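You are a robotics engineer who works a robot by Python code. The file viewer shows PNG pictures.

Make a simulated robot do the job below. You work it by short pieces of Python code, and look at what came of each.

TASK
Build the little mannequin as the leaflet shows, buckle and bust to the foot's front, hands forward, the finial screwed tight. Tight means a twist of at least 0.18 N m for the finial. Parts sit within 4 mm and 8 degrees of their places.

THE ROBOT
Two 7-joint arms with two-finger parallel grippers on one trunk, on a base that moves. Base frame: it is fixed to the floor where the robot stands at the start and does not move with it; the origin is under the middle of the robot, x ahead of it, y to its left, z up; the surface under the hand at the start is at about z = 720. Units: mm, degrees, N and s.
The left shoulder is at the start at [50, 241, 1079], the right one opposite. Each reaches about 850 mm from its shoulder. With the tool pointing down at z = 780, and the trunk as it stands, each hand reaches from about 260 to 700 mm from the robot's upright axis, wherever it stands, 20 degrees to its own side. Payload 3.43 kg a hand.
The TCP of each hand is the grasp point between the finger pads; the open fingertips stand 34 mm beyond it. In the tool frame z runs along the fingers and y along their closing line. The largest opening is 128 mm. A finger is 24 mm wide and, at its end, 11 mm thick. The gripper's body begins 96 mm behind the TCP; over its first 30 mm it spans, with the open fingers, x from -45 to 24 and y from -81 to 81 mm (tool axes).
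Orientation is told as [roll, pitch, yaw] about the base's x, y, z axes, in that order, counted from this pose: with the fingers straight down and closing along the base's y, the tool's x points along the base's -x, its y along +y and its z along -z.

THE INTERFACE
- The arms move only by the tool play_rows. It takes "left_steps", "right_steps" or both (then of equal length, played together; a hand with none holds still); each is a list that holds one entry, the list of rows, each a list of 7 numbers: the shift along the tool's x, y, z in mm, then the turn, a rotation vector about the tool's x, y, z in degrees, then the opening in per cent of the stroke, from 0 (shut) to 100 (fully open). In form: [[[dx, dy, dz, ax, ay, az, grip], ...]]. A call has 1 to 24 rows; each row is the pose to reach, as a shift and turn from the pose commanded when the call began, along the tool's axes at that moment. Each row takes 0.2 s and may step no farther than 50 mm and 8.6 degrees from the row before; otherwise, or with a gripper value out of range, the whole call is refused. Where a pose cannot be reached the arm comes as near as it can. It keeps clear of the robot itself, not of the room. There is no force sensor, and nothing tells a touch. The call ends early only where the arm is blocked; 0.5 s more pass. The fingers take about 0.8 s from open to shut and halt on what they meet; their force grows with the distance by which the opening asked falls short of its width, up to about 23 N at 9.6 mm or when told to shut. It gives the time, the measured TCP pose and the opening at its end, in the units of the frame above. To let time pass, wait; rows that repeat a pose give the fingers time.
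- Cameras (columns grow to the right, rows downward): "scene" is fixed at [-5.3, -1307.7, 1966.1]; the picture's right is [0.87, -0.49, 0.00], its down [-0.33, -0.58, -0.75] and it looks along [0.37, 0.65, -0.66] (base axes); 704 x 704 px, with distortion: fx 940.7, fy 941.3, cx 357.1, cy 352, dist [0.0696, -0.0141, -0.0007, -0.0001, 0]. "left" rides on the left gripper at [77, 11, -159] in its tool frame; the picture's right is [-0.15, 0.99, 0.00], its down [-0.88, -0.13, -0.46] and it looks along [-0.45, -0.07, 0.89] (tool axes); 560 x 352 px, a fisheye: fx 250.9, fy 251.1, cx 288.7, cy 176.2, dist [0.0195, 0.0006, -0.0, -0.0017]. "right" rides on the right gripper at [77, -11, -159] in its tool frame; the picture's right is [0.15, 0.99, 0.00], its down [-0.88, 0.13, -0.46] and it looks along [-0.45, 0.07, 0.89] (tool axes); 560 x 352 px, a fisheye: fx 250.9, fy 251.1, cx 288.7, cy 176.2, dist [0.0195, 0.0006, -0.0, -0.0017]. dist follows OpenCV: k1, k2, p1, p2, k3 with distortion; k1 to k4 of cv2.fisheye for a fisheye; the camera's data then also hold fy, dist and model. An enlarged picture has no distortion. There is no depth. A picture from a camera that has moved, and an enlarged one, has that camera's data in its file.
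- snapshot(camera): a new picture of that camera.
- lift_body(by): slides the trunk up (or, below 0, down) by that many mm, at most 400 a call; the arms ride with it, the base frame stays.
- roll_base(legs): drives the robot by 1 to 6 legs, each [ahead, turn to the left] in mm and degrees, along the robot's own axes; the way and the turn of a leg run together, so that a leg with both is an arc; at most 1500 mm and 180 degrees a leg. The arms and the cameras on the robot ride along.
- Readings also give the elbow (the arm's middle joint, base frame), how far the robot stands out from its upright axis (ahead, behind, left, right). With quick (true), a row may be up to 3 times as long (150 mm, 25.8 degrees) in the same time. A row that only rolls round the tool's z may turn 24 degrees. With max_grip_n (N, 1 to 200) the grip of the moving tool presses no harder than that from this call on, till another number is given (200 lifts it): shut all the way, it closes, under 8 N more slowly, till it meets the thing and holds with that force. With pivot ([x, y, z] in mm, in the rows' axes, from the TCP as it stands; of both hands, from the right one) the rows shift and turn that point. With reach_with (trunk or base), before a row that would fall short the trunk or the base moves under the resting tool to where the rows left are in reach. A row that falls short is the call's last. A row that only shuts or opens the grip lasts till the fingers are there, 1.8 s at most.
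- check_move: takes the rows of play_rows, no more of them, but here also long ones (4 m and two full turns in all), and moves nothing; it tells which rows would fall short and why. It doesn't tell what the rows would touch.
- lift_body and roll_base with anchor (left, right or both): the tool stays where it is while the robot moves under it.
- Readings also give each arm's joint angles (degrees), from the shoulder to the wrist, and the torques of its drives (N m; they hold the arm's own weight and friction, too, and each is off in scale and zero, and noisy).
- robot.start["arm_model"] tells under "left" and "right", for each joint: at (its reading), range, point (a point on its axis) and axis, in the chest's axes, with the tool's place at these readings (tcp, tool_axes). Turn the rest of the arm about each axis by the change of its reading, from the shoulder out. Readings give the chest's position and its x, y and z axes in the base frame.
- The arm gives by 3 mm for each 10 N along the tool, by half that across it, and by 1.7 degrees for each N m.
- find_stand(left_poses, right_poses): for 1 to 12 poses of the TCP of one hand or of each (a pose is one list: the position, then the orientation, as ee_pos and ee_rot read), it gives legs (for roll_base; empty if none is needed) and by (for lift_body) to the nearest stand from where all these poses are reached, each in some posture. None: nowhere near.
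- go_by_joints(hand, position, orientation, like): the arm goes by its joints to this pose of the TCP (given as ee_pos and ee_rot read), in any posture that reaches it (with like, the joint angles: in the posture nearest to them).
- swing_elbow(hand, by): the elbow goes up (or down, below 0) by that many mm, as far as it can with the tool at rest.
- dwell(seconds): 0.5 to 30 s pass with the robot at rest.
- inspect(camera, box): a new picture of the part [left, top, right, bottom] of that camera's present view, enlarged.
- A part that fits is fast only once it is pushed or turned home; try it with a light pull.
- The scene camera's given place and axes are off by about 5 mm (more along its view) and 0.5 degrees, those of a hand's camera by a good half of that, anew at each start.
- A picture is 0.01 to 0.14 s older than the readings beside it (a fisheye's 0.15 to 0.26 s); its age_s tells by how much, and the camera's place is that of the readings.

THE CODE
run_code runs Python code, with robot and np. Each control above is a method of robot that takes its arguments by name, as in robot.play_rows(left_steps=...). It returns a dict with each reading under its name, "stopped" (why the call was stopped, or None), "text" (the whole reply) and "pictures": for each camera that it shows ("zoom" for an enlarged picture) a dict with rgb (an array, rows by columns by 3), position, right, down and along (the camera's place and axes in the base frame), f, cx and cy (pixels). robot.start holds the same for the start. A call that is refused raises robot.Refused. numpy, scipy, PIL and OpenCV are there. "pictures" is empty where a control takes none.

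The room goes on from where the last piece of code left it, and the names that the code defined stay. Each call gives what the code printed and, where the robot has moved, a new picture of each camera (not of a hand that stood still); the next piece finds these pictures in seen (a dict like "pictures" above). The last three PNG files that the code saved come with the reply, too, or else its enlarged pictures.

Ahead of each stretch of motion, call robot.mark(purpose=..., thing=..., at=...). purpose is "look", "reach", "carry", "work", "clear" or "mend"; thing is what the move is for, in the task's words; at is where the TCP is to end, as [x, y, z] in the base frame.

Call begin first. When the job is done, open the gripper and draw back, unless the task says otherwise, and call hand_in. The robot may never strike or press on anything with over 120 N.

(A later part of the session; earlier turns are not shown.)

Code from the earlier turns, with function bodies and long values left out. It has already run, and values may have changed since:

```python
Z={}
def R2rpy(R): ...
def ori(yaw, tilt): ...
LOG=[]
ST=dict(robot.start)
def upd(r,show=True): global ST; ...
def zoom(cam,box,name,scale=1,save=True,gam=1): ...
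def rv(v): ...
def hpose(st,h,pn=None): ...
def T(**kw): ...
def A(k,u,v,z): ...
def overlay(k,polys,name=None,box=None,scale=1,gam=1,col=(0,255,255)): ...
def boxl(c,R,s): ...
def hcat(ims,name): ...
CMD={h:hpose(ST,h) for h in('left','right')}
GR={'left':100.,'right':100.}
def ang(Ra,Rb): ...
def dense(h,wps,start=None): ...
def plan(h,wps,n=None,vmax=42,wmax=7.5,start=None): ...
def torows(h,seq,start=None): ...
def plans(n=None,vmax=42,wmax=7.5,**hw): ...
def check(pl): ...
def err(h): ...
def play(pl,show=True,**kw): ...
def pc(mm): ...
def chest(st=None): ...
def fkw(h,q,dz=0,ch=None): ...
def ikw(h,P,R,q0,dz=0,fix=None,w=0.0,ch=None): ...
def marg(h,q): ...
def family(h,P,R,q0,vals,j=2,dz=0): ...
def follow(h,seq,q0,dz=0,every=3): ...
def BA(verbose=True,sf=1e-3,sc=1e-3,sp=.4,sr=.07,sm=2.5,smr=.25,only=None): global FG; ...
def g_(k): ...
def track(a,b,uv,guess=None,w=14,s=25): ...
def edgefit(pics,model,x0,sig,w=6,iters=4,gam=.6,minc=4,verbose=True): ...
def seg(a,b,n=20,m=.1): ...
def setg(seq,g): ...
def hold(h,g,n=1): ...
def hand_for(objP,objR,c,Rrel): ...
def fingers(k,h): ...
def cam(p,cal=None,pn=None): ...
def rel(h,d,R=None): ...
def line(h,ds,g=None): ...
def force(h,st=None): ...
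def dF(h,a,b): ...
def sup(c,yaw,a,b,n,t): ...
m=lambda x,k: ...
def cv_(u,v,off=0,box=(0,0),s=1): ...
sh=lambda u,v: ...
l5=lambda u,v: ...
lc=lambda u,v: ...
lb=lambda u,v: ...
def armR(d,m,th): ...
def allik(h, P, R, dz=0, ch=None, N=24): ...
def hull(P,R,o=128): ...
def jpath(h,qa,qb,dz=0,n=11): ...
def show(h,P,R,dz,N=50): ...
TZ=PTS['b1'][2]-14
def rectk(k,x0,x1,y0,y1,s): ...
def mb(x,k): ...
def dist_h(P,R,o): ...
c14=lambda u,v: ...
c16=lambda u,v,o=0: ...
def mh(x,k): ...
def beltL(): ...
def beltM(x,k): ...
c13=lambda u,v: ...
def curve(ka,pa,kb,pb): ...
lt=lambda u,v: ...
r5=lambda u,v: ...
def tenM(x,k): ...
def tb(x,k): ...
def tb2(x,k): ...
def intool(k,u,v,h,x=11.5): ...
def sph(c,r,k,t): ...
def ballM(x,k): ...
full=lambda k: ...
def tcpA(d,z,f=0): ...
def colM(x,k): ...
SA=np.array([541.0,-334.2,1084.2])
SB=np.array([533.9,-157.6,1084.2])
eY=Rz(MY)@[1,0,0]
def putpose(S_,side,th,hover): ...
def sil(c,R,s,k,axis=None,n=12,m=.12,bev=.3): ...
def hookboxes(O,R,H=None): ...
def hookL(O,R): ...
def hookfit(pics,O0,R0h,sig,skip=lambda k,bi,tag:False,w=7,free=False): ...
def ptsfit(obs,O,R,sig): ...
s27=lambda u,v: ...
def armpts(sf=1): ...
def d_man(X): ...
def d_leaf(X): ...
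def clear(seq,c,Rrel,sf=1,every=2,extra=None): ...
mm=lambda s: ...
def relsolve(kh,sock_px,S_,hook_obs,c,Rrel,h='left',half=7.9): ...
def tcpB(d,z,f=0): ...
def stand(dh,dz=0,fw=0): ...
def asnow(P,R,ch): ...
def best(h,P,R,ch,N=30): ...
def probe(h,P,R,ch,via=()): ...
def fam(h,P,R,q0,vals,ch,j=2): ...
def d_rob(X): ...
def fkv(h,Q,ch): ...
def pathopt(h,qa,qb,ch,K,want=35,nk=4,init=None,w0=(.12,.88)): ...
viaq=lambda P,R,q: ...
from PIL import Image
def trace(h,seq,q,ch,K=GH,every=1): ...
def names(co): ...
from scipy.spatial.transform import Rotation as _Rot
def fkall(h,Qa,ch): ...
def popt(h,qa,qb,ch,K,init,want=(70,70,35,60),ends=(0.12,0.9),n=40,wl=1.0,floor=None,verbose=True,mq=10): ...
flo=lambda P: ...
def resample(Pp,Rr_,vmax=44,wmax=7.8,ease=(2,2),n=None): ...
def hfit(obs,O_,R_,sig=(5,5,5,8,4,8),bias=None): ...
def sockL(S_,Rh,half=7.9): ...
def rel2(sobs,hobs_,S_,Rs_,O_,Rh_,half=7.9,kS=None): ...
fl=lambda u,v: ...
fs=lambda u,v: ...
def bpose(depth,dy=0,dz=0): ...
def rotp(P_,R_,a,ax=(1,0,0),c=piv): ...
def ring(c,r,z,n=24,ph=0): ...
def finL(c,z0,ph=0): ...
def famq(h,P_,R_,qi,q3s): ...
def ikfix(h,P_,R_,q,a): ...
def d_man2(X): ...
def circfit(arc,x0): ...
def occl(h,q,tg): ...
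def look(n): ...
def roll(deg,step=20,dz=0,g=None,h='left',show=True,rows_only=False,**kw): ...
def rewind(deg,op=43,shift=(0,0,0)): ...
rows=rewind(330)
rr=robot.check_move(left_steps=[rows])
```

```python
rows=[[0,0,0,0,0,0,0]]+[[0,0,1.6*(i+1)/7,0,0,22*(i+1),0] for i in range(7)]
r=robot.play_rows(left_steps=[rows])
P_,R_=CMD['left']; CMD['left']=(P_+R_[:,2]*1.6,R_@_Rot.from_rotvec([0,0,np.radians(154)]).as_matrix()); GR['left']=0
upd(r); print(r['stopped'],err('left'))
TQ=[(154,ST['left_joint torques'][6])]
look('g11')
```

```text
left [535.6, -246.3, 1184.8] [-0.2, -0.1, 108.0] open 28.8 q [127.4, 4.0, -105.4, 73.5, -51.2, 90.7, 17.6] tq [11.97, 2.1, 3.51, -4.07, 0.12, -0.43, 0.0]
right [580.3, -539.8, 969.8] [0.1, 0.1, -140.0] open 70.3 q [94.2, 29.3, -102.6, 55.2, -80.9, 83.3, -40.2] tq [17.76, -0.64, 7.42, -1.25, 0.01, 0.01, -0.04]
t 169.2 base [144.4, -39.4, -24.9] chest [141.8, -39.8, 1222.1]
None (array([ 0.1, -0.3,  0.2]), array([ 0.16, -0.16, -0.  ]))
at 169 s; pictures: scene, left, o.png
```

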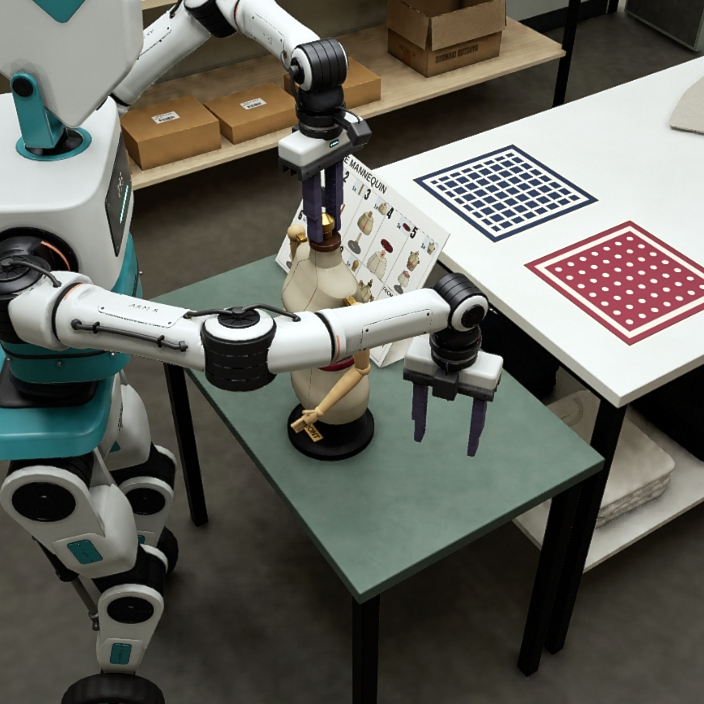

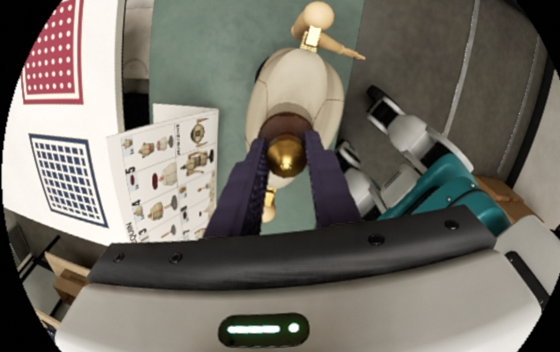

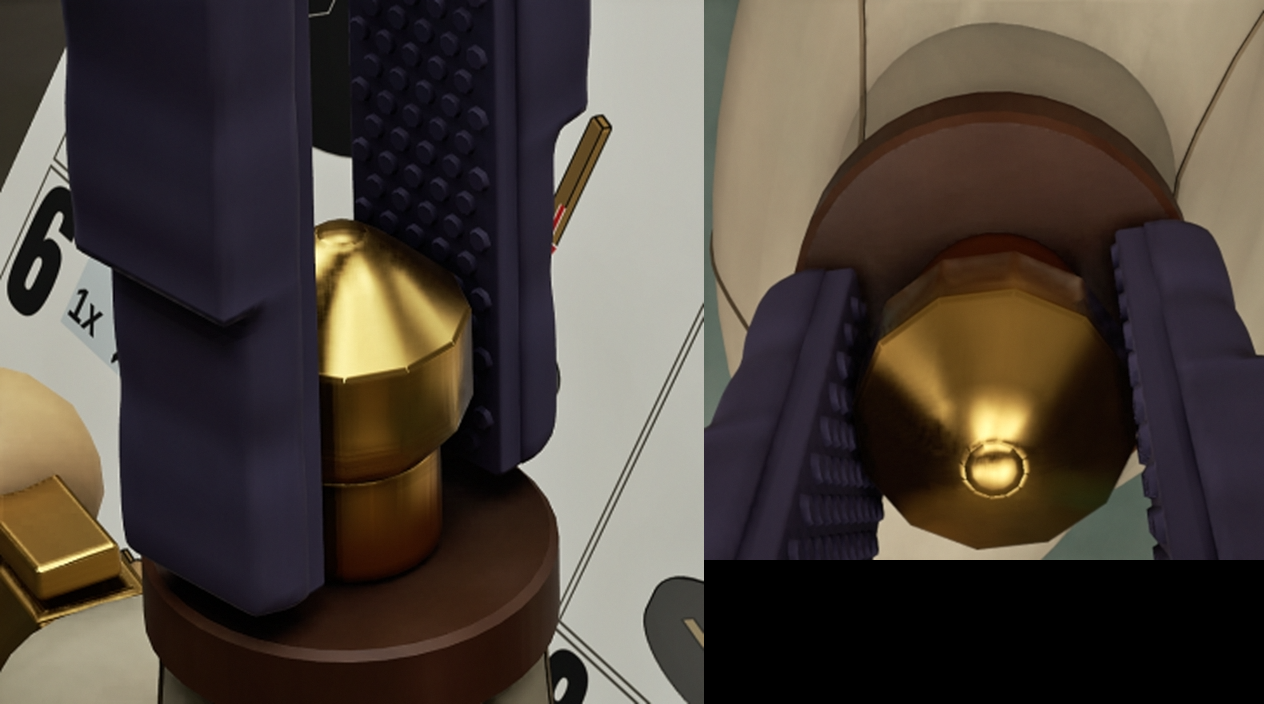

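```python
import cv2
def tm(ref,cur,box,m=70):
    a=cv2.cvtColor(Z[ref]['rgb'],cv2.COLOR_RGB2GRAY).astype(np.float32); b=cv2.cvtColor(Z[cur]['rgb'],cv2.COLOR_RGB2GRAY).astype(np.float32)
    x0,y0,x1,y1=box; X0,Y0=max(0,x0-m),max(0,y0-m)
    s=cv2.matchTemplate(b[Y0:y1+m,X0:x1+m],a[y0:y1,x0:x1],cv2.TM_CCOEFF_NORMED); _,v,_,(u,w)=cv2.minMaxLoc(s)
    return np.array([u+X0-x0,w+Y0-y0]),round(v,2)
def watch():
    zoom('scene',[280,390,385,470],'fw',save=False)
    return tm('foot1','fw',[210,360,298,438]),tm('foot1','fw',[235,185,312,270])
print(watch())
tot=154
while tot<325:
    r=roll(22,22,dz=0.12,show=False); tot+=22
    tq=ST['left_joint torques'][6]; w=watch(); TQ.append((tot,tq))
    print(tot,'tq7',tq,'q7',ST['left_joint angles'][6],'open',ST['left_opening'],'err',err('left')[0].round(1),err('left')[1].round(2),w)
    if r['stopped'] or abs(tq)>0.11 or np.abs(w[0][0]).max()>1: break
look('g12')
```

```text
((array([0, 0]), 1.0), (array([-6,  1]), 1.0))
176 tq7 0.0 q7 -2.8 open 28.8 err [0.2 1.7 0. ] [-0.01 -0.2  -0.3 ] ((array([0, 0]), 1.0), (array([-8,  2]), 1.0))
198 tq7 0.04 q7 -23.3 open 28.8 err [-0.2  1.1  0. ] [ 0.23 -0.22  0.1 ] ((array([0, 0]), 1.0), (array([-10,   2]), 0.99))
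220 tq7 -0.09 q7 -44.8 open 28.8 err [-0.5  1.3  0.2] [-0.01 -0.14 -0.4 ] ((array([0, 0]), 1.0), (array([-14,   3]), 0.99))
242 tq7 0.02 q7 -65.5 open 28.8 err [ 0.2  1.3 -1. ] [ 0.13 -0.06 -0.3 ] ((array([0, 0]), 1.0), (array([-18,   1]), 0.99))
264 tq7 -0.06 q7 -86.7 open 28.8 err [-0.1  0.2  0.8] [ 0.4  -0.11 -0.3 ] ((array([0, 0]), 1.0), (array([-21,   1]), 0.99))
286 tq7 -0.07 q7 -108.1 open 28.8 err [-0.4  0.1  0.8] [ 0.41 -0.07 -0.  ] ((array([0, 0]), 1.0), (array([-22,  -1]), 0.99))
308 tq7 -0.01 q7 -129.5 open 28.8 err [0.1 1.  1. ] [ 0.28 -0.29 -0.3 ] ((array([0, 0]), 1.0), (array([-25,   0]), 0.99))
330 tq7 -0.06 q7 -150.9 open 28.8 err [1.4 1.6 0.1] [ 0.22 -0.02 -0.1 ] ((array([0, 0]), 1.0), (array([-25,  -2]), 0.99))
at 175 s; pictures: scene, left, o.png
```

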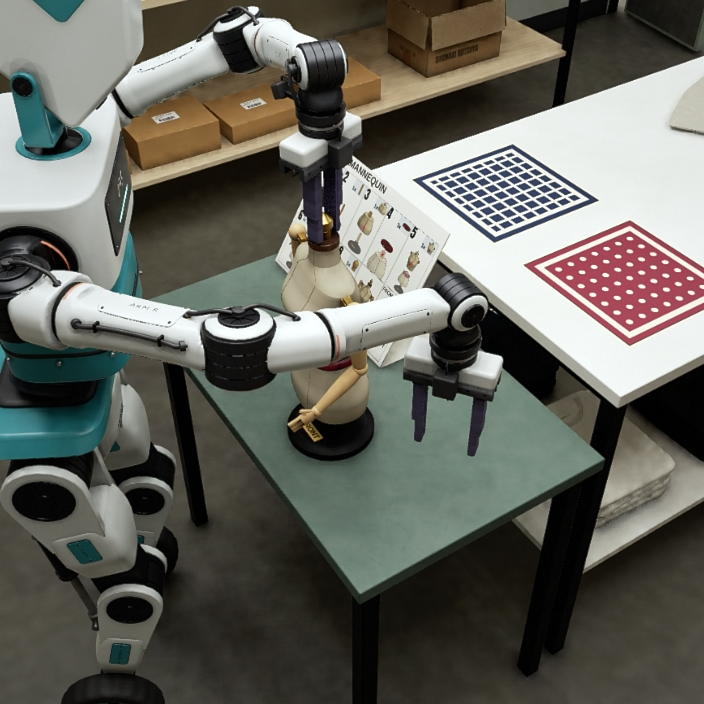

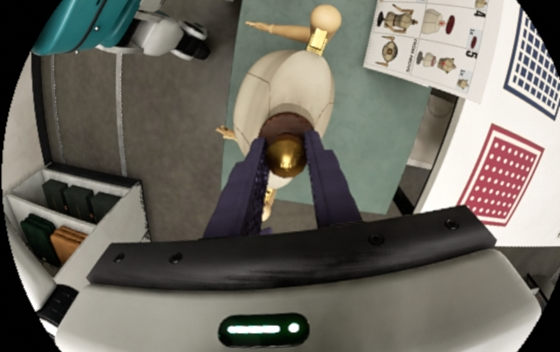

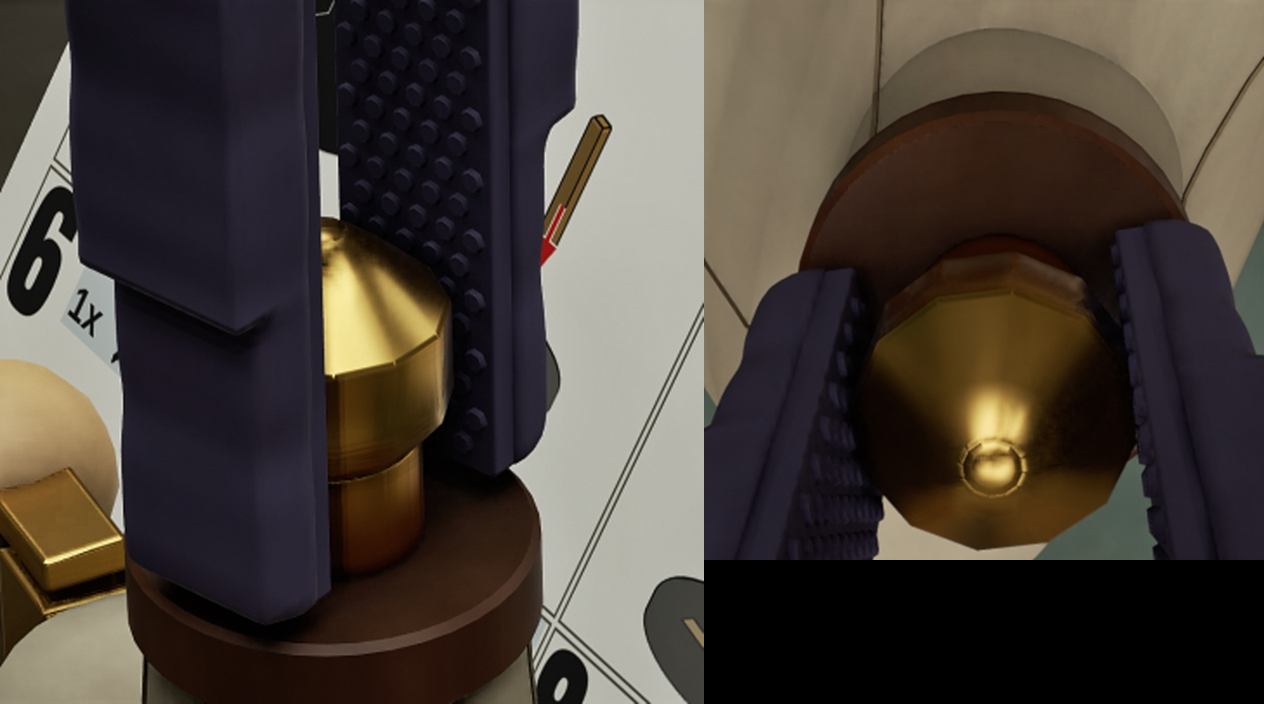

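```python
rows=rewind(210,shift=(0,0,-1.0))
r=robot.play_rows(left_steps=[rows+[rows[-1][:6]+[0]]])
P_,R_=CMD['left']; CMD['left']=(P_-R_[:,2]*1.0,R_@_Rot.from_rotvec([0,0,np.radians(-210)]).as_matrix()); GR['left']=0
upd(r); print(r['stopped'],err('left'),watch())
tot=0
while tot<200:
    r=roll(20,20,dz=(1.2 if tot==0 else 0.1),show=False); tot+=20
    tq=ST['left_joint torques'][6]; w=watch(); TQ.append((330+tot,tq))
    print(tot,'tq7',tq,'q7',ST['left_joint angles'][6],'open',ST['left_opening'],'err',err('left')[0].round(1),err('left')[1].round(2),w)
    if r['stopped'] or abs(tq)>0.11 or np.abs(w[0][0]).max()>1: break
look('g13')
```

```text
left [536.7, -244.4, 1183.2] [0.0, -0.3, 142.0] open 28.7 q [130.3, 3.0, -110.2, 73.6, -46.6, 87.9, 49.4] tq [13.36, 2.22, 3.67, -5.0, 0.01, -0.04, -0.02]
right [580.4, -539.9, 969.7] [0.1, 0.1, -140.0] open 70.3 q [94.1, 29.3, -102.7, 55.2, -81.0, 83.2, -40.2] tq [17.63, -0.41, 7.18, -1.12, 0.04, 0.0, 0.04]
t 178.6 base [144.4, -39.4, -24.9] chest [142.1, -38.8, 1221.8]
None (array([ 1.2,  1.6, -1.4]), array([ 0.18,  0.24, -0.  ])) ((array([0, 0]), 1.0), (array([-24,   0]), 0.99))
20 tq7 0.04 q7 31.1 open 28.7 err [ 0.1  0.5 -0.5] [ 0.28 -0.06 -0.1 ] ((array([0, 0]), 1.0), (array([-26,  -1]), 0.98))
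40 tq7 -0.07 q7 12.7 open 28.7 err [1.  0.8 1.2] [ 0.31 -0.04 -0.1 ] ((array([0, 0]), 1.0), (array([-27,  -1]), 0.99))
60 tq7 -0.03 q7 -6.7 open 28.7 err [1.2 0.4 1.2] [ 0.2  -0.03 -0.4 ] ((array([0, 0]), 1.0), (array([-28,   0]), 0.98))
80 tq7 -0.05 q7 -24.9 open 28.7 err [0.6 0.8 1.2] [ 0.17 -0.32  0.1 ] ((array([0, 0]), 1.0), (array([-29,   0]), 0.98))
100 tq7 -0.07 q7 -44.0 open 28.7 err [0.9 0.6 1.3] [ 0.07  0.07 -0.  ] ((array([0, 0]), 1.0), (array([-30,  -1]), 0.99))
120 tq7 -0.17 q7 -63.4 open 28.7 err [1.  0.6 1.3] [ 0.26 -0.11  0.  ] ((array([0, 0]), 1.0), (array([-40,  -2]), 0.98))
at 183 s; pictures: scene, left, o.png
```

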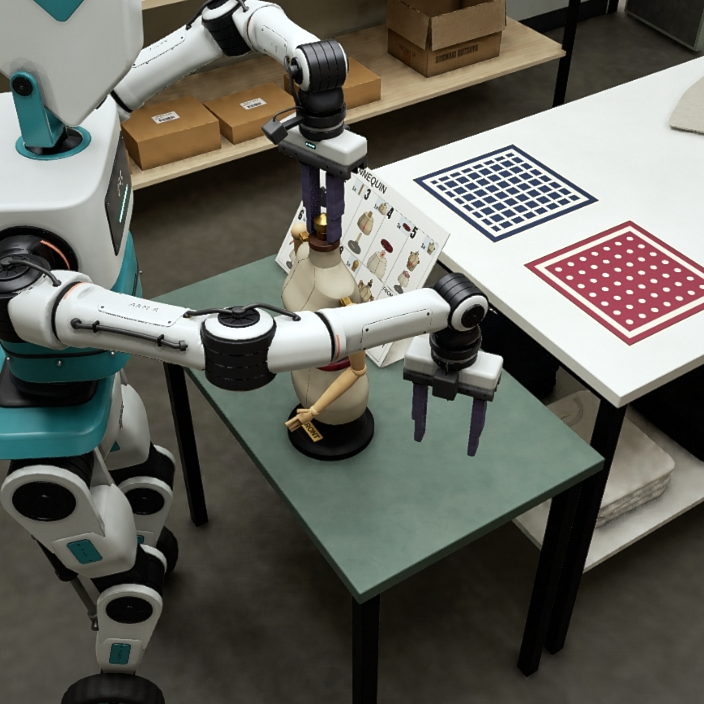

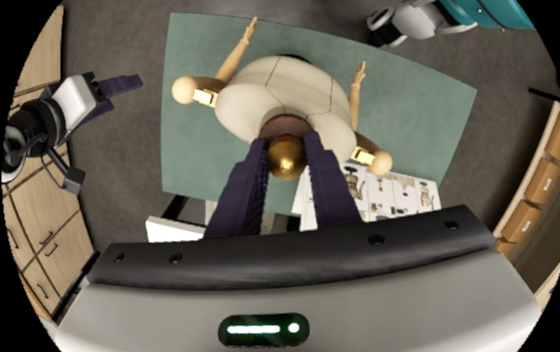

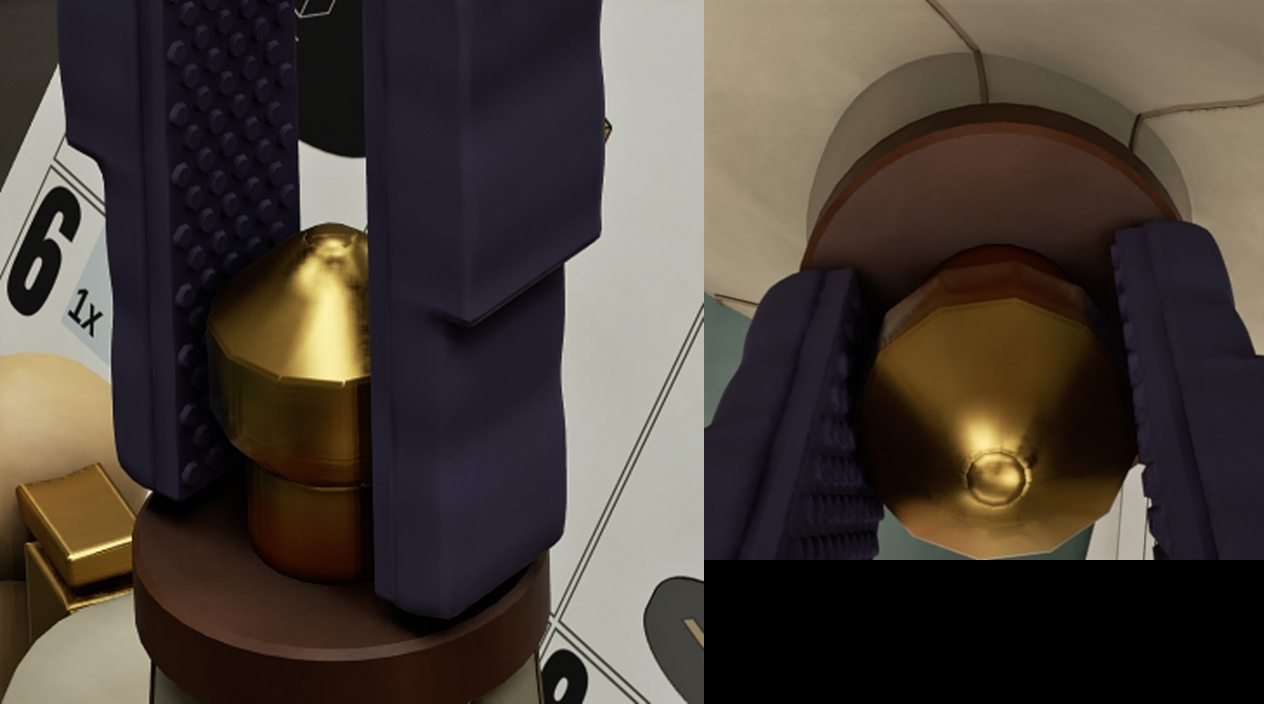

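```python
robot.mark(purpose='work',thing='finial: screw it tight',at=[536,-246,1184])
tot=0
while tot<48:
    r=roll(8,8,dz=0.03,show=False); tot+=8
    tq=ST['left_joint torques'][6]; w=watch(); TQ.append((450+tot,tq))
    print(tot,'tq7',tq,'q7',ST['left_joint angles'][6],'open',ST['left_opening'],'err',err('left')[0].round(1),err('left')[1].round(2),w)
    if r['stopped'] or abs(tq)>0.30 or np.abs(w[0][0]).max()>1 or ST['left_opening']>29.3: break
tqs=[]
for i in range(3):
    upd(robot.dwell(seconds=0.5),False); tqs.append(ST['left_joint torques'][6])
print(tqs,watch(),err('left'))
look('g14')
```

```text
8 tq7 -0.25 q7 -70.8 open 28.9 err [1.3 0.5 1.3] [ 0.27 -0.24  0.3 ] ((array([0, 0]), 1.0), (array([-60,  -4]), 0.96))
16 tq7 -0.27 q7 -78.2 open 28.9 err [0.9 1.  1.3] [ 0.12 -0.19  0.4 ] ((array([0, 0]), 1.0), (array([-61,  -6]), 0.96))
24 tq7 -0.18 q7 -86.2 open 28.9 err [0.9 0.8 1.1] [0.3  0.09 0.3 ] ((array([0, 0]), 1.0), (array([-58,  -6]), 0.96))
32 tq7 -0.26 q7 -93.9 open 28.9 err [0.7 0.5 1.2] [0.21 0.06 0.3 ] ((array([0, 0]), 1.0), (array([-58,  -6]), 0.96))
40 tq7 -0.18 q7 -101.5 open 29.3 err [ 0.   0.5 -0.1] [0.25 0.13 0.4 ] ((array([0, 0]), 1.0), (array([-58,  -6]), 0.96))
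48 tq7 -0.3 q7 -109.0 open 29.3 err [ 0.1  0.8 -0.1] [0.27 0.09 0.6 ] ((array([0, 0]), 1.0), (array([-57,  -6]), 0.96))
[-0.16, -0.16, -0.14] ((array([0, 0]), 1.0), (array([-55,  -6]), 0.96)) (array([ 0. ,  0.8, -0.1]), array([0.36, 0.05, 0.5 ]))
at 187 s; pictures: scene, left, o.png
```

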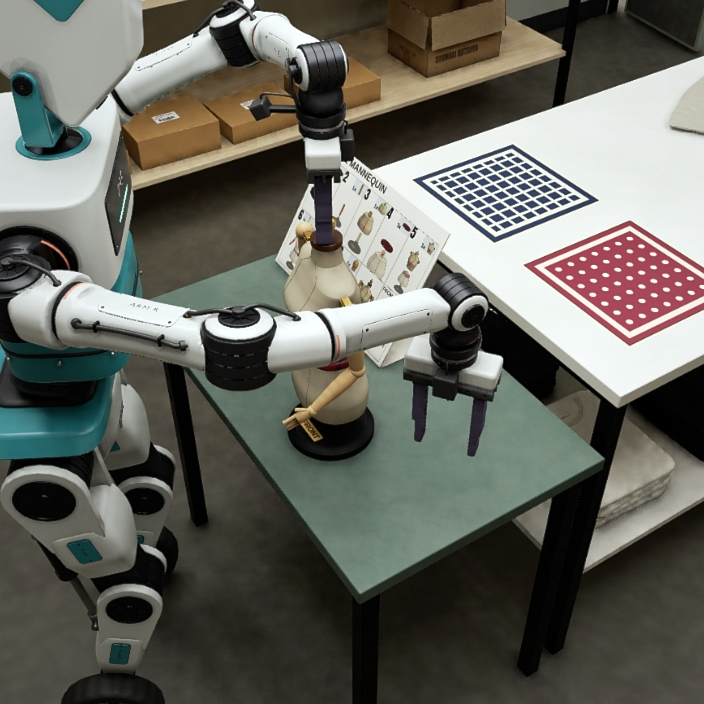

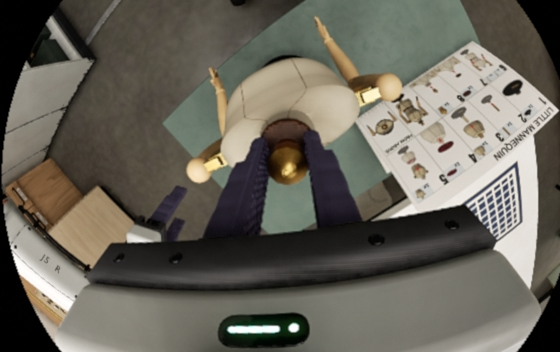

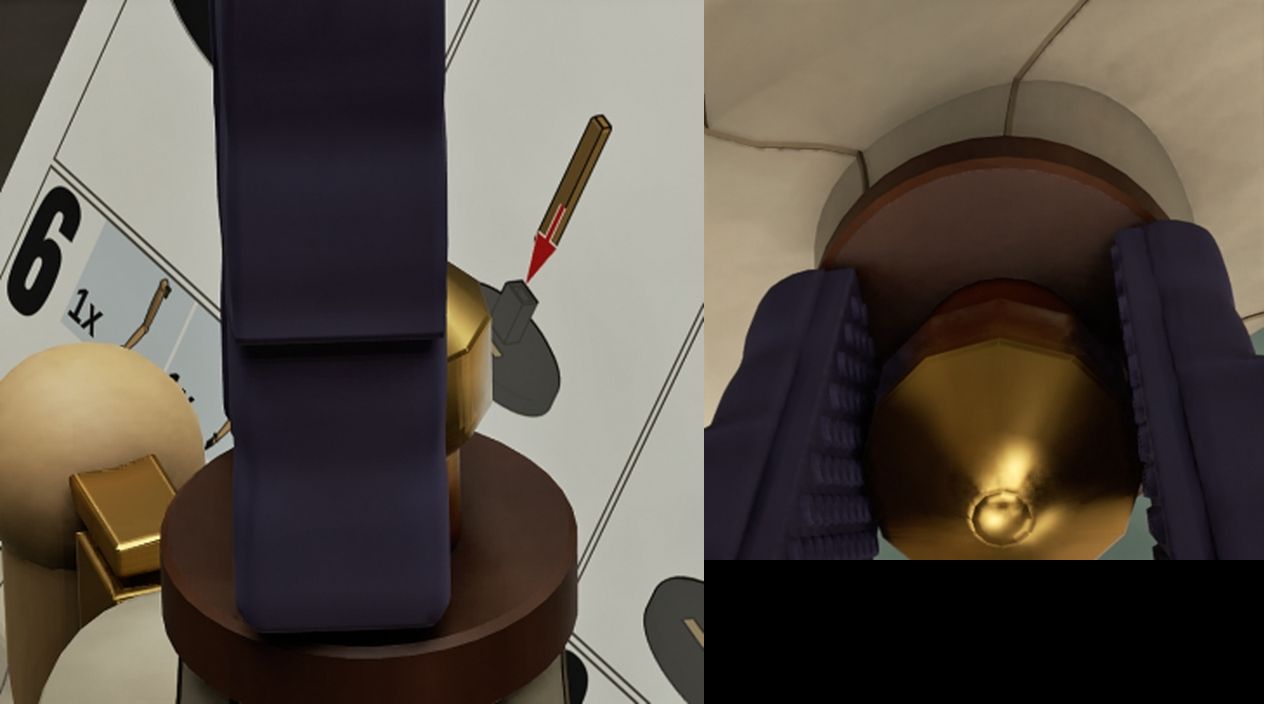

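```python
rows=rewind(112,op=46,shift=(0,0,-1.2))
r=robot.play_rows(left_steps=[rows])
P_,R_=CMD['left']; CMD['left']=(P_-R_[:,2]*1.2,R_@_Rot.from_rotvec([0,0,np.radians(-112)]).as_matrix()); GR['left']=pc(46)
upd(r); upd(robot.dwell(seconds=0.5),False); print(r['stopped'],err('left'),watch(),ST['left_joint torques'][6])
zoom('scene',[300,195,350,250],'g15S',save=False)
zoom('left',[245,115,325,195],'g15L',save=False)
zoom('scene',[275,215,375,325],'g15W',save=False)
hcat([Image.fromarray(Z[k]['rgb']) for k in ('g15S','g15L','g15W')],'o')
```

```text
left [536.2, -245.9, 1184.2] [0.2, -0.3, 86.2] open 45.8 q [124.3, 4.4, -101.2, 73.1, -54.8, 93.3, -2.6] tq [14.03, 1.52, 3.69, -4.47, 0.01, 0.07, -0.03]
right [580.4, -539.9, 969.8] [0.1, 0.1, -140.0] open 70.3 q [94.2, 29.3, -102.7, 55.2, -80.9, 83.3, -40.2] tq [17.56, -0.33, 7.3, -1.05, -0.03, 0.01, 0.08]
t 189.3 base [144.4, -39.4, -24.9] chest [141.5, -39.4, 1220.7]
None (array([0.8, 0.2, 0.2]), array([ 0.51,  0.16, -0.1 ])) ((array([0, 0]), 1.0), (array([-48,  -6]), 0.97)) -0.05
at 190 s; pictures: scene, left, o.png
```

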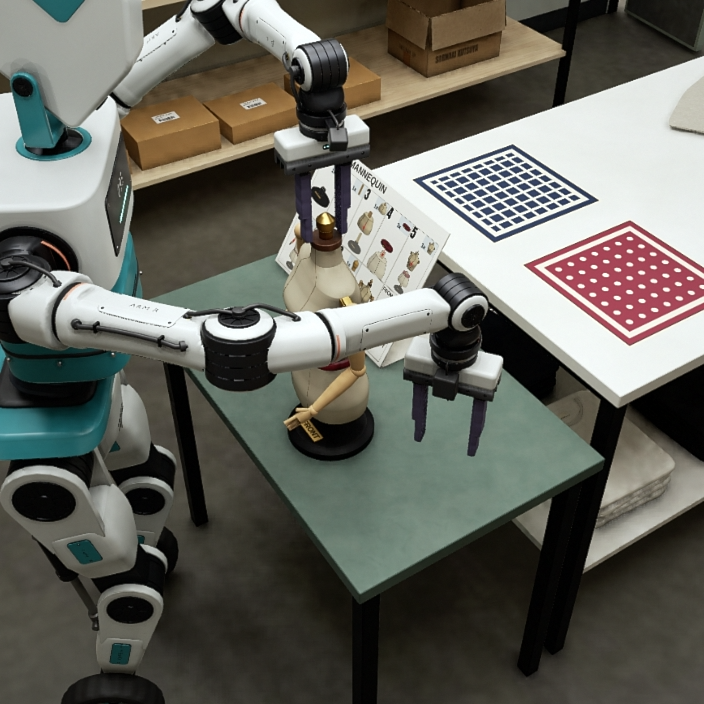

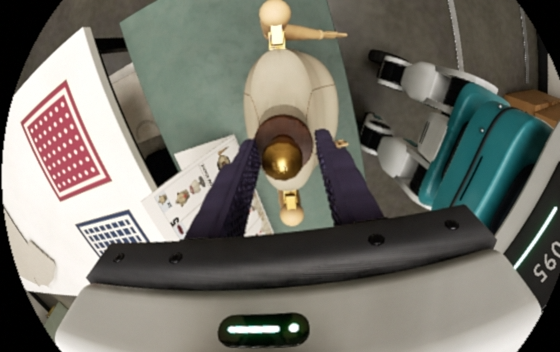

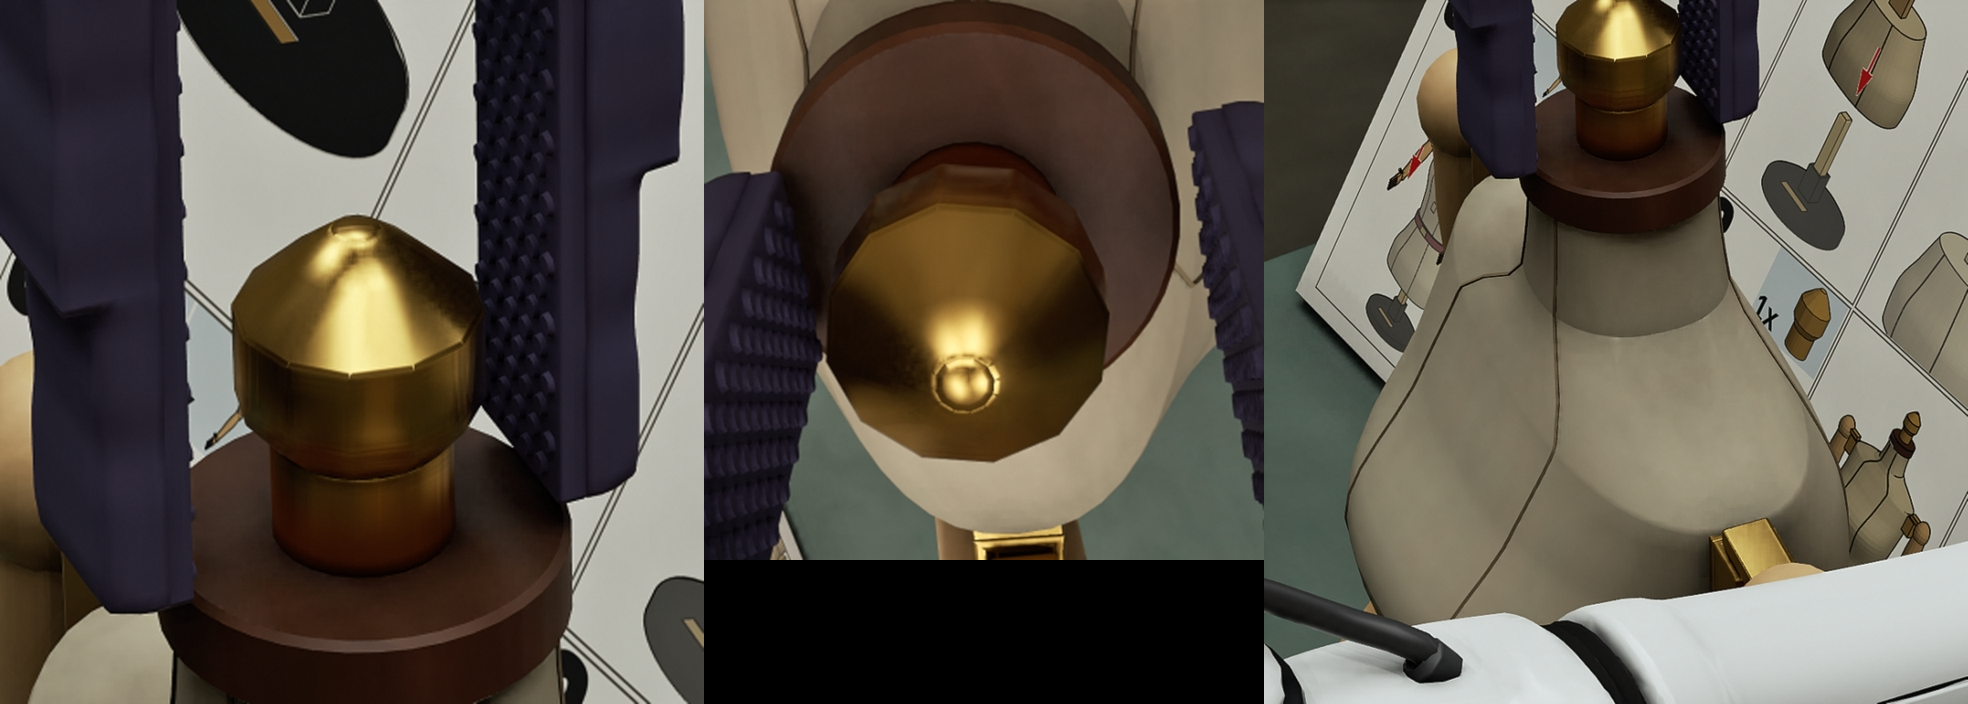

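```python
Pn,Rn=hpose(ST,'left')
ft=T(g15L=(262,382),g15S=(355,230)); print(ft, Rn.T@(ft[0]-Pn))
zr=ft[0][2]-11.5
V=np.array([A('g15L',u,v,zr) for u,v in [(233,203),(307,205),(374,246),(405,312),(398,378),(362,434),(290,461),(218,457),(156,417),(122,350),(125,282),(165,230)]])
cV=V.mean(0); d_=(V-cV); print(cV,np.linalg.norm(d_,axis=1).round(1))
ph=np.degrees(np.angle(np.exp(12j*np.arctan2(d_[:,1],d_[:,0])).mean()))/12; print('world phase',ph%30,'yaw mod 30',R2rpy(Rn)[2]%30, Rn.T@(cV-Pn))
for k,pts,zz in (('g15S',[(290,367),(349,375),(411,371),(456,352)],zr),):
    W_=np.array([A(k,u,v,zz) for u,v in pts]); c_=A(k,355,230,ft[0][2]); print(np.degrees(np.arctan2(W_[:,1]-c_[1],W_[:,0]-c_[0]))%30)
```

```text
(array([ 539.3, -245.1, 1187.1]), [0.2, 0.2]) [-0.94 -2.93 -2.9 ]
[ 539.59 -245.19 1175.6 ] [14.6 14.9 15.  14.9 15.  15.7 15.3 15.4 15.1 14.8 15.2 15.1]
world phase 27.55349612717242 yaw mod 30 25.90000000000002 [-0.77 -3.26  8.6 ]
[27.03 27.92 29.13 25.77]
at 190 s; pictures: none, as the robot has not moved
```

```python
Pt=CMD['left'][0]+np.array([cV[0]-Pn[0],cV[1]-Pn[1],0])*0.9+[0,0,0.5]
play({'left':[((CMD['left'][0]+Pt)/2,ori(79.3,0),pc(42)),(Pt,ori(72.5,0),pc(38)),(Pt,ori(72.5,0),0)]})
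print(ST['left_opening'],watch())
def phase(n):
    zoom('scene',[300,195,350,250],n+'S',save=False); zoom('left',[245,115,325,195],n+'L',save=False)
phase('g16')
r=roll(20,10,show=False); tq=[ST['left_joint torques'][6]]
print('tq',tq,'open',ST['left_opening'],err('left'),watch())
upd(robot.dwell(seconds=0.5),False); print(ST['left_joint torques'][6],err('left'),watch())
phase('g17')
hcat([Image.fromarray(Z[k]['rgb']) for k in ('g16S','g17S')],'o')
hcat([Image.fromarray(Z[k]['rgb']) for k in ('g16L','g17L')],'o2')
```

```text
left [538.9, -244.5, 1184.4] [0.3, 0.2, 72.4] open 29.0 q [122.6, 5.2, -98.9, 73.1, -57.1, 94.4, -16.0] tq [14.02, 1.88, 3.82, -3.77, 0.06, -0.04, 0.01]
t 191.3 base [144.4, -39.4, -24.9] chest [141.5, -39.4, 1220.7]
left meas-cmd [ 0.4  1.  -0.1] [-0.1   0.35 -0.1 ]
29.0 ((array([0, 0]), 1.0), (array([-48,  -6]), 0.97))
tq [-0.2] open 29.1 (array([ 0.8,  1. , -0.1]), array([-0.08,  0.06,  0.4 ])) ((array([0, 0]), 1.0), (array([-57,  -8]), 0.96))
-0.1 (array([ 0.9,  1. , -0.1]), array([-0.08,  0.06,  0.4 ])) ((array([0, 0]), 1.0), (array([-54,  -8]), 0.96))
at 193 s; pictures: scene, left, o.png, o2.png
```

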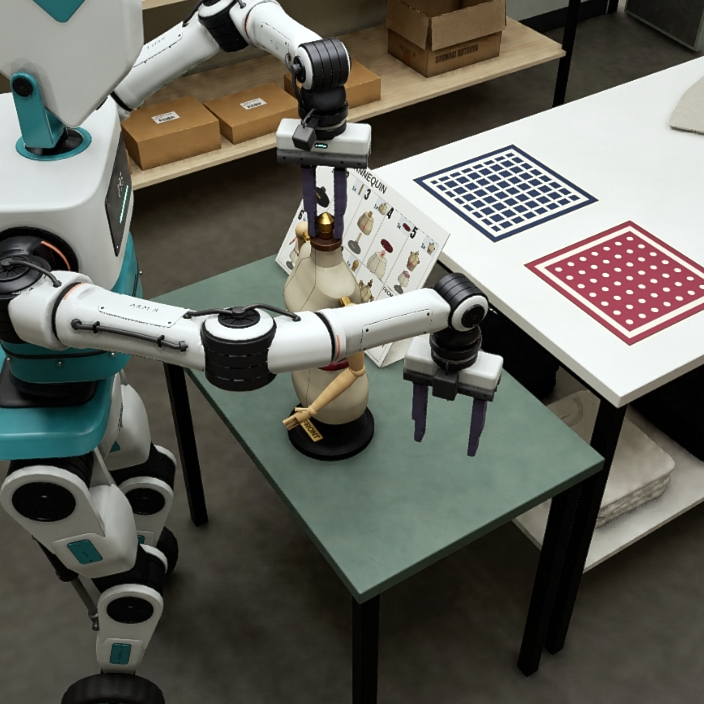

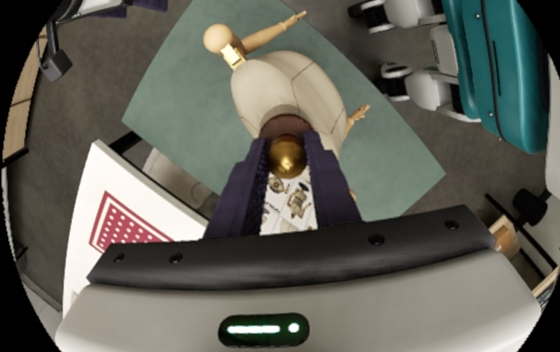

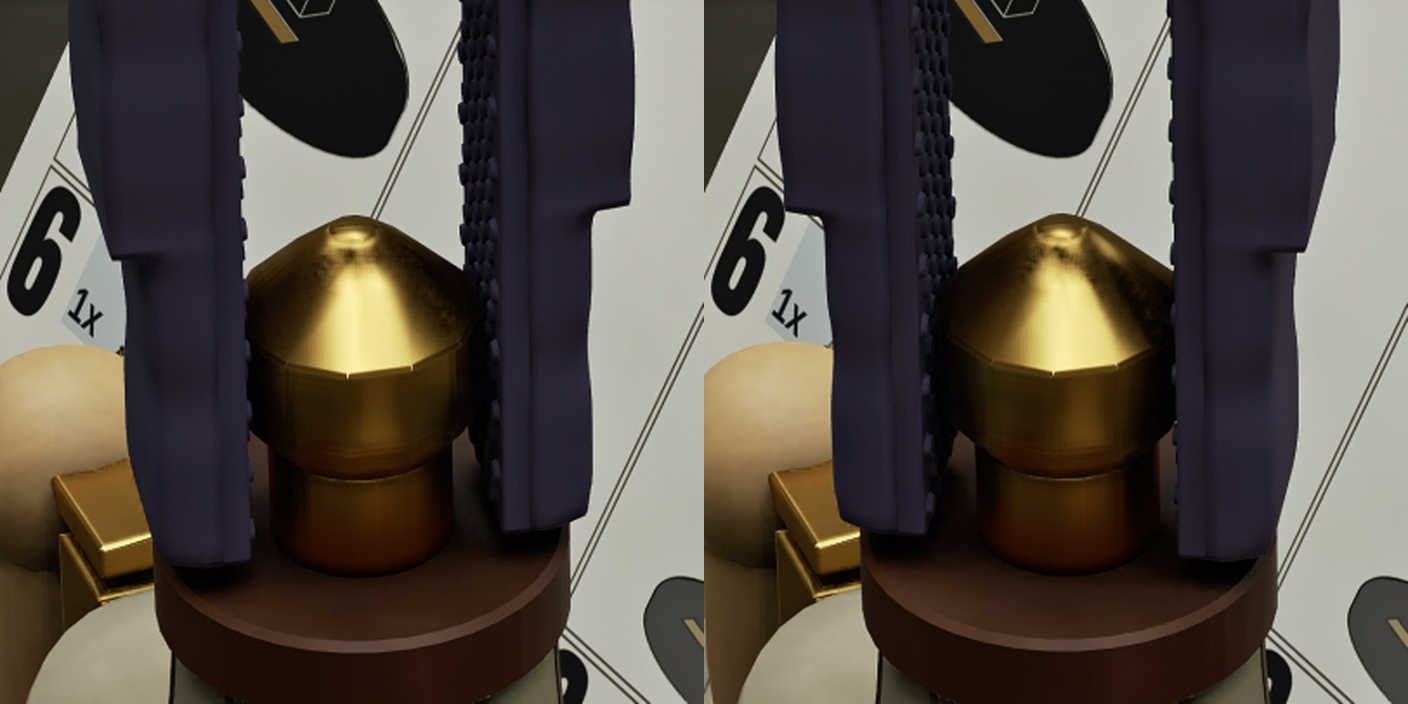

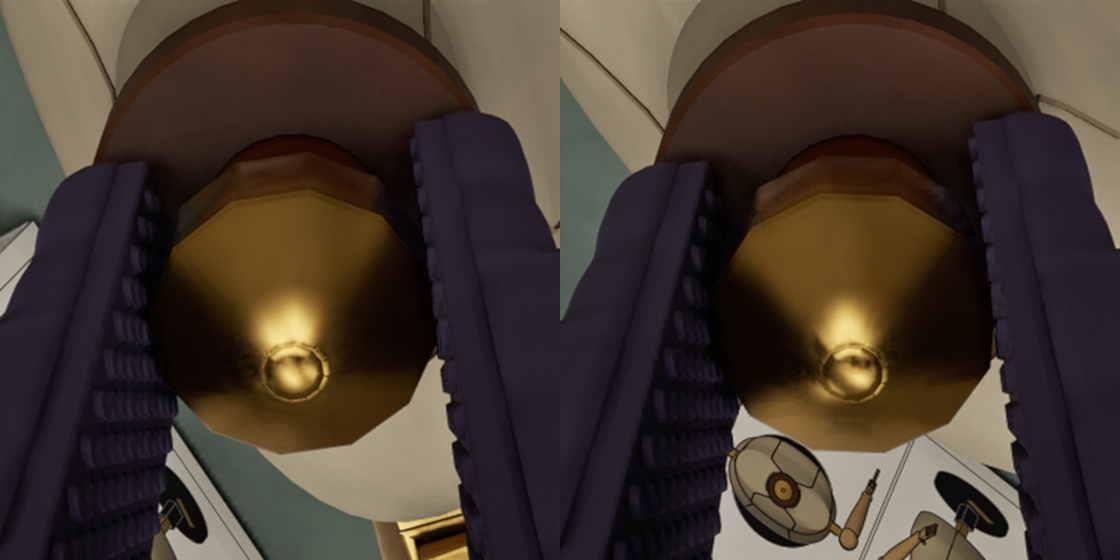

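```python
print(len(LOG), type(LOG[0]))
txt=[ (l if isinstance(l,str) else str(l.get('text',''))) if not isinstance(l,tuple) else str(l) for l in LOG]
import re
print([i for i,t in enumerate(txt) if re.search(r'max_grip|no harder|grip limit|presses',t)])
print(ST['text'][:1500])
zoom('scene',[280,390,385,470],'foot2',save=False)
zoom('left',[190,10,290,90],'skA',save=False)
zoom('scene',[275,215,375,325],'g17W',save=False)
hcat([Image.fromarray(Z[k]['rgb']) for k in ('foot2','skA','g17W')],'o')
```

```text
122 <class 'dict'>
[]
clock: 0.0
left_ee_pos: [371.9, 34.5, 1065.1]
left_ee_rot: [0.0, 0.0, 0.0]
left_opening: 127.8
left_joint angles: [105.3, 14.8, -66.3, 95.0, 109.0, -115.2, 87.7]
left_joint torques: [13.04, 0.34, 3.91, -1.92, -0.06, 0.01, 0.05]
left_elbow: [340.4, 304.6, 1166.8]
right_ee_pos: [399.7, -345.4, 1049.5]
right_ee_rot: [-0.1, 0.0, -0.1]
right_opening: 128.3
right_joint angles: [-19.3, 127.6, 34.8, 101.0, -53.4, 92.4, -150.4]
right_joint torques: [8.42, 5.69, 7.72, -3.95, -0.06, 0.07, 0.02]
right_elbow: [130.4, -481.5, 1262.0]
trunk travel left (down, up): [-250.0, 151.0]
robot x, y, heading: [3.4, -0.3, 0.2]
stands out: [446.0, 280.0, 366.0, 554.0]
chest position: [0.2, -1.1, 1078.2]
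chest axes: [[1.0, 0.0, 0.0], [0.0, 1.0, 0.0], [0.0, 0.0, 1.0]]
at 193 s; pictures: o.png
```

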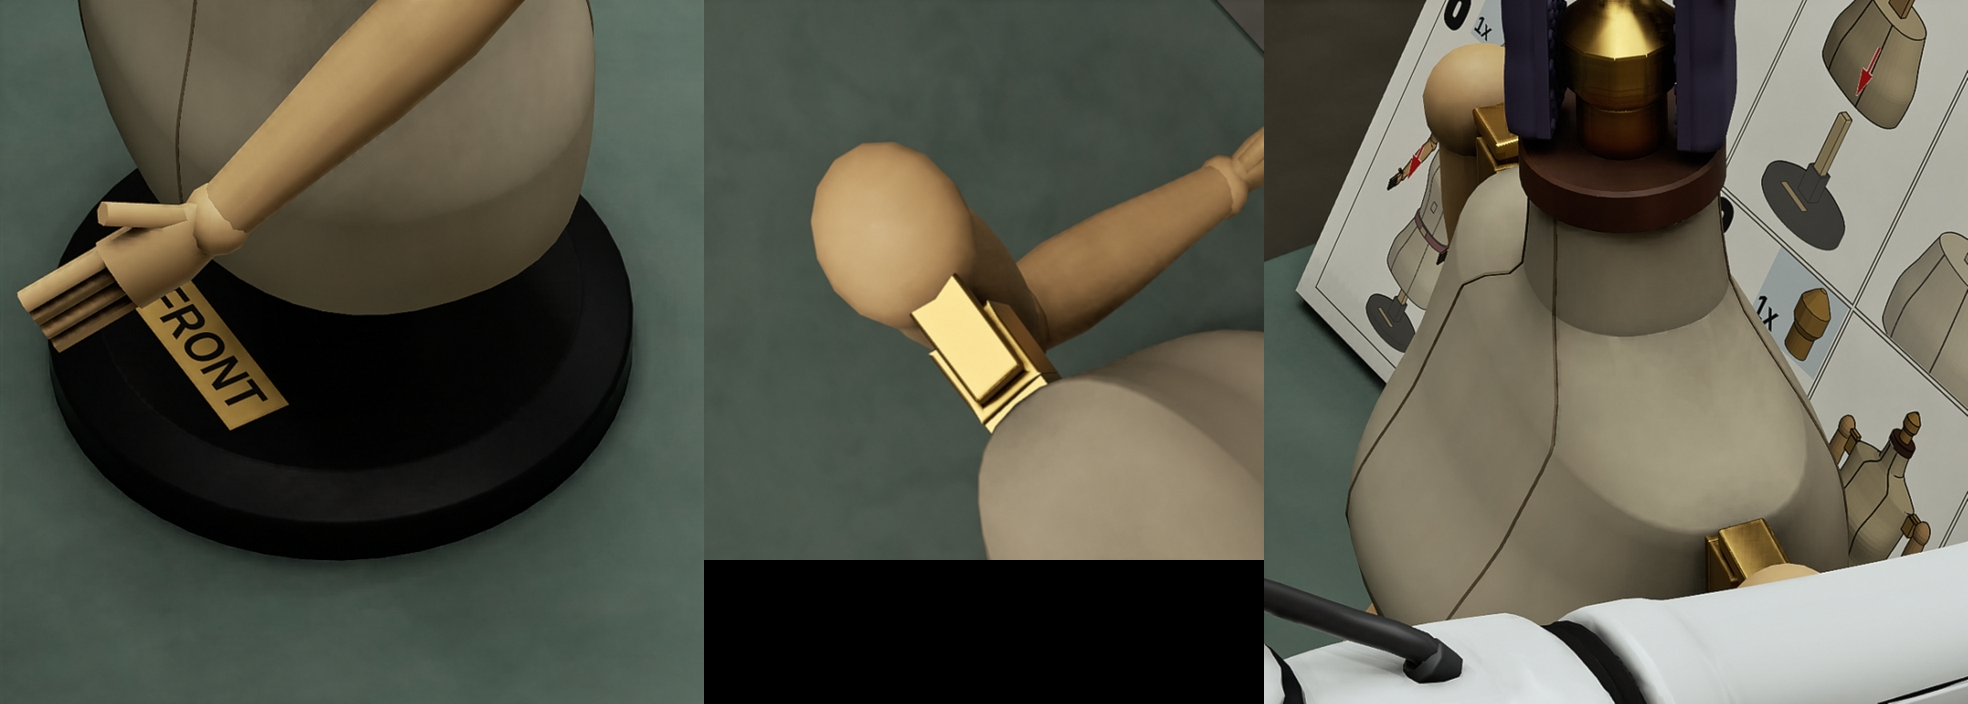

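```python
import linecache
hits=[(k,l.strip()[:140]) for k,v in linecache.cache.items() if k.startswith('code') and len(v)>2 for l in v[2] if 'max_grip' in l]
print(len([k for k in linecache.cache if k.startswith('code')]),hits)
print(LOG[-1].keys())
print([(i,l.get('left_opening')) for i,l in enumerate(LOG) if i and abs((l.get('left_opening') or 0)-(LOG[i-1].get('left_opening') or 0))>0.8])
# foot label
zl=TZ+22
for zl in (TZ+18,TZ+24):
    a=A('foot0',122,291,zl); b=A('foot0',232,430,zl); c_=A('foot0',289,404,zl); d_=A('foot0',180,267,zl)
    print(zl,a.round(1),b.round(1),c_.round(1),d_.round(1),np.degrees(np.arctan2(*(a-b)[1::-1])).round(2),np.degrees(np.arctan2(*(d_-c_)[1::-1])).round(2))
bAn=T(skA=(187,234),g17W=(1775-1264,612)); print(bAn)
print('ballA',A('skA',187,234,1083),'ballB',A('g17W',1470-1264,95,1083))
print('ref A',SA-eY*25.4,'ref B',SB+eY*25.4)
```

```text
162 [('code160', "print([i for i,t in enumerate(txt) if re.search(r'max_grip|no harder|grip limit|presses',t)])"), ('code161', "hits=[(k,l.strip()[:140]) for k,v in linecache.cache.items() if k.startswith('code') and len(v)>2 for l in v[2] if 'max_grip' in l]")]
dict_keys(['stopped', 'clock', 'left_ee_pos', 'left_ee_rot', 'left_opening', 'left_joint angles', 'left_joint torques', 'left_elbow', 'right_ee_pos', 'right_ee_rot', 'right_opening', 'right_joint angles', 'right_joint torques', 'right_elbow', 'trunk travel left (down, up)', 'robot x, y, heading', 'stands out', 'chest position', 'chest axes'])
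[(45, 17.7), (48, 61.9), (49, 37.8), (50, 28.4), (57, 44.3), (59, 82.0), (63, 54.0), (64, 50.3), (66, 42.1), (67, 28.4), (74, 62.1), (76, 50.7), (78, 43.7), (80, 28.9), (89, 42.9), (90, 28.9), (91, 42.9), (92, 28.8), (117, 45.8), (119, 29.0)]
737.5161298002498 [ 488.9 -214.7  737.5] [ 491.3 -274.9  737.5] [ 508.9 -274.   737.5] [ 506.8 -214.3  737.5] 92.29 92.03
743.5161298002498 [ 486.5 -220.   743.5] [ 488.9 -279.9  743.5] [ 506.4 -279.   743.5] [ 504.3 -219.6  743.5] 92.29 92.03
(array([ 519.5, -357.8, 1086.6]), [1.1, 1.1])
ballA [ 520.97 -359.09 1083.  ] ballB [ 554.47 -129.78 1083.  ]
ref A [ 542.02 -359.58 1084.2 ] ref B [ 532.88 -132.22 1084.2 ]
at 193 s; pictures: none, as the robot has not moved
```

```python
robot.mark(purpose='work',thing='mannequin: turn bust back to the foot front',at=[539,-245,1184])
r=roll(-11.0,3.7,show=False)
upd(robot.dwell(seconds=0.5),False)
print(ST['left_joint torques'][6],err('left'),ST['left_opening'])
zoom('scene',[280,390,385,470],'foot3',save=False)
zoom('scene',[275,215,375,325],'g18W',save=False)
zoom('scene',[300,195,350,250],'g18S',save=False)
print(tm('foot0','foot3',[210,360,298,438]),tm('foot0','foot3',[272,190,350,272]))
hcat([Image.fromarray(Z[k]['rgb']) for k in ('foot3','g18W')],'o')
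hcat([Image.fromarray(Z[k]['rgb']) for k in ('g17S','g18S')],'o2')
```

```text
-0.03 (array([ 0.7,  0.7, -0.1]), array([ 0.  ,  0.22, -0.2 ])) 29.1
(array([0, 0]), 1.0) (array([-3, -3]), 0.99)
at 194 s; pictures: scene, left, o.png, o2.png
```

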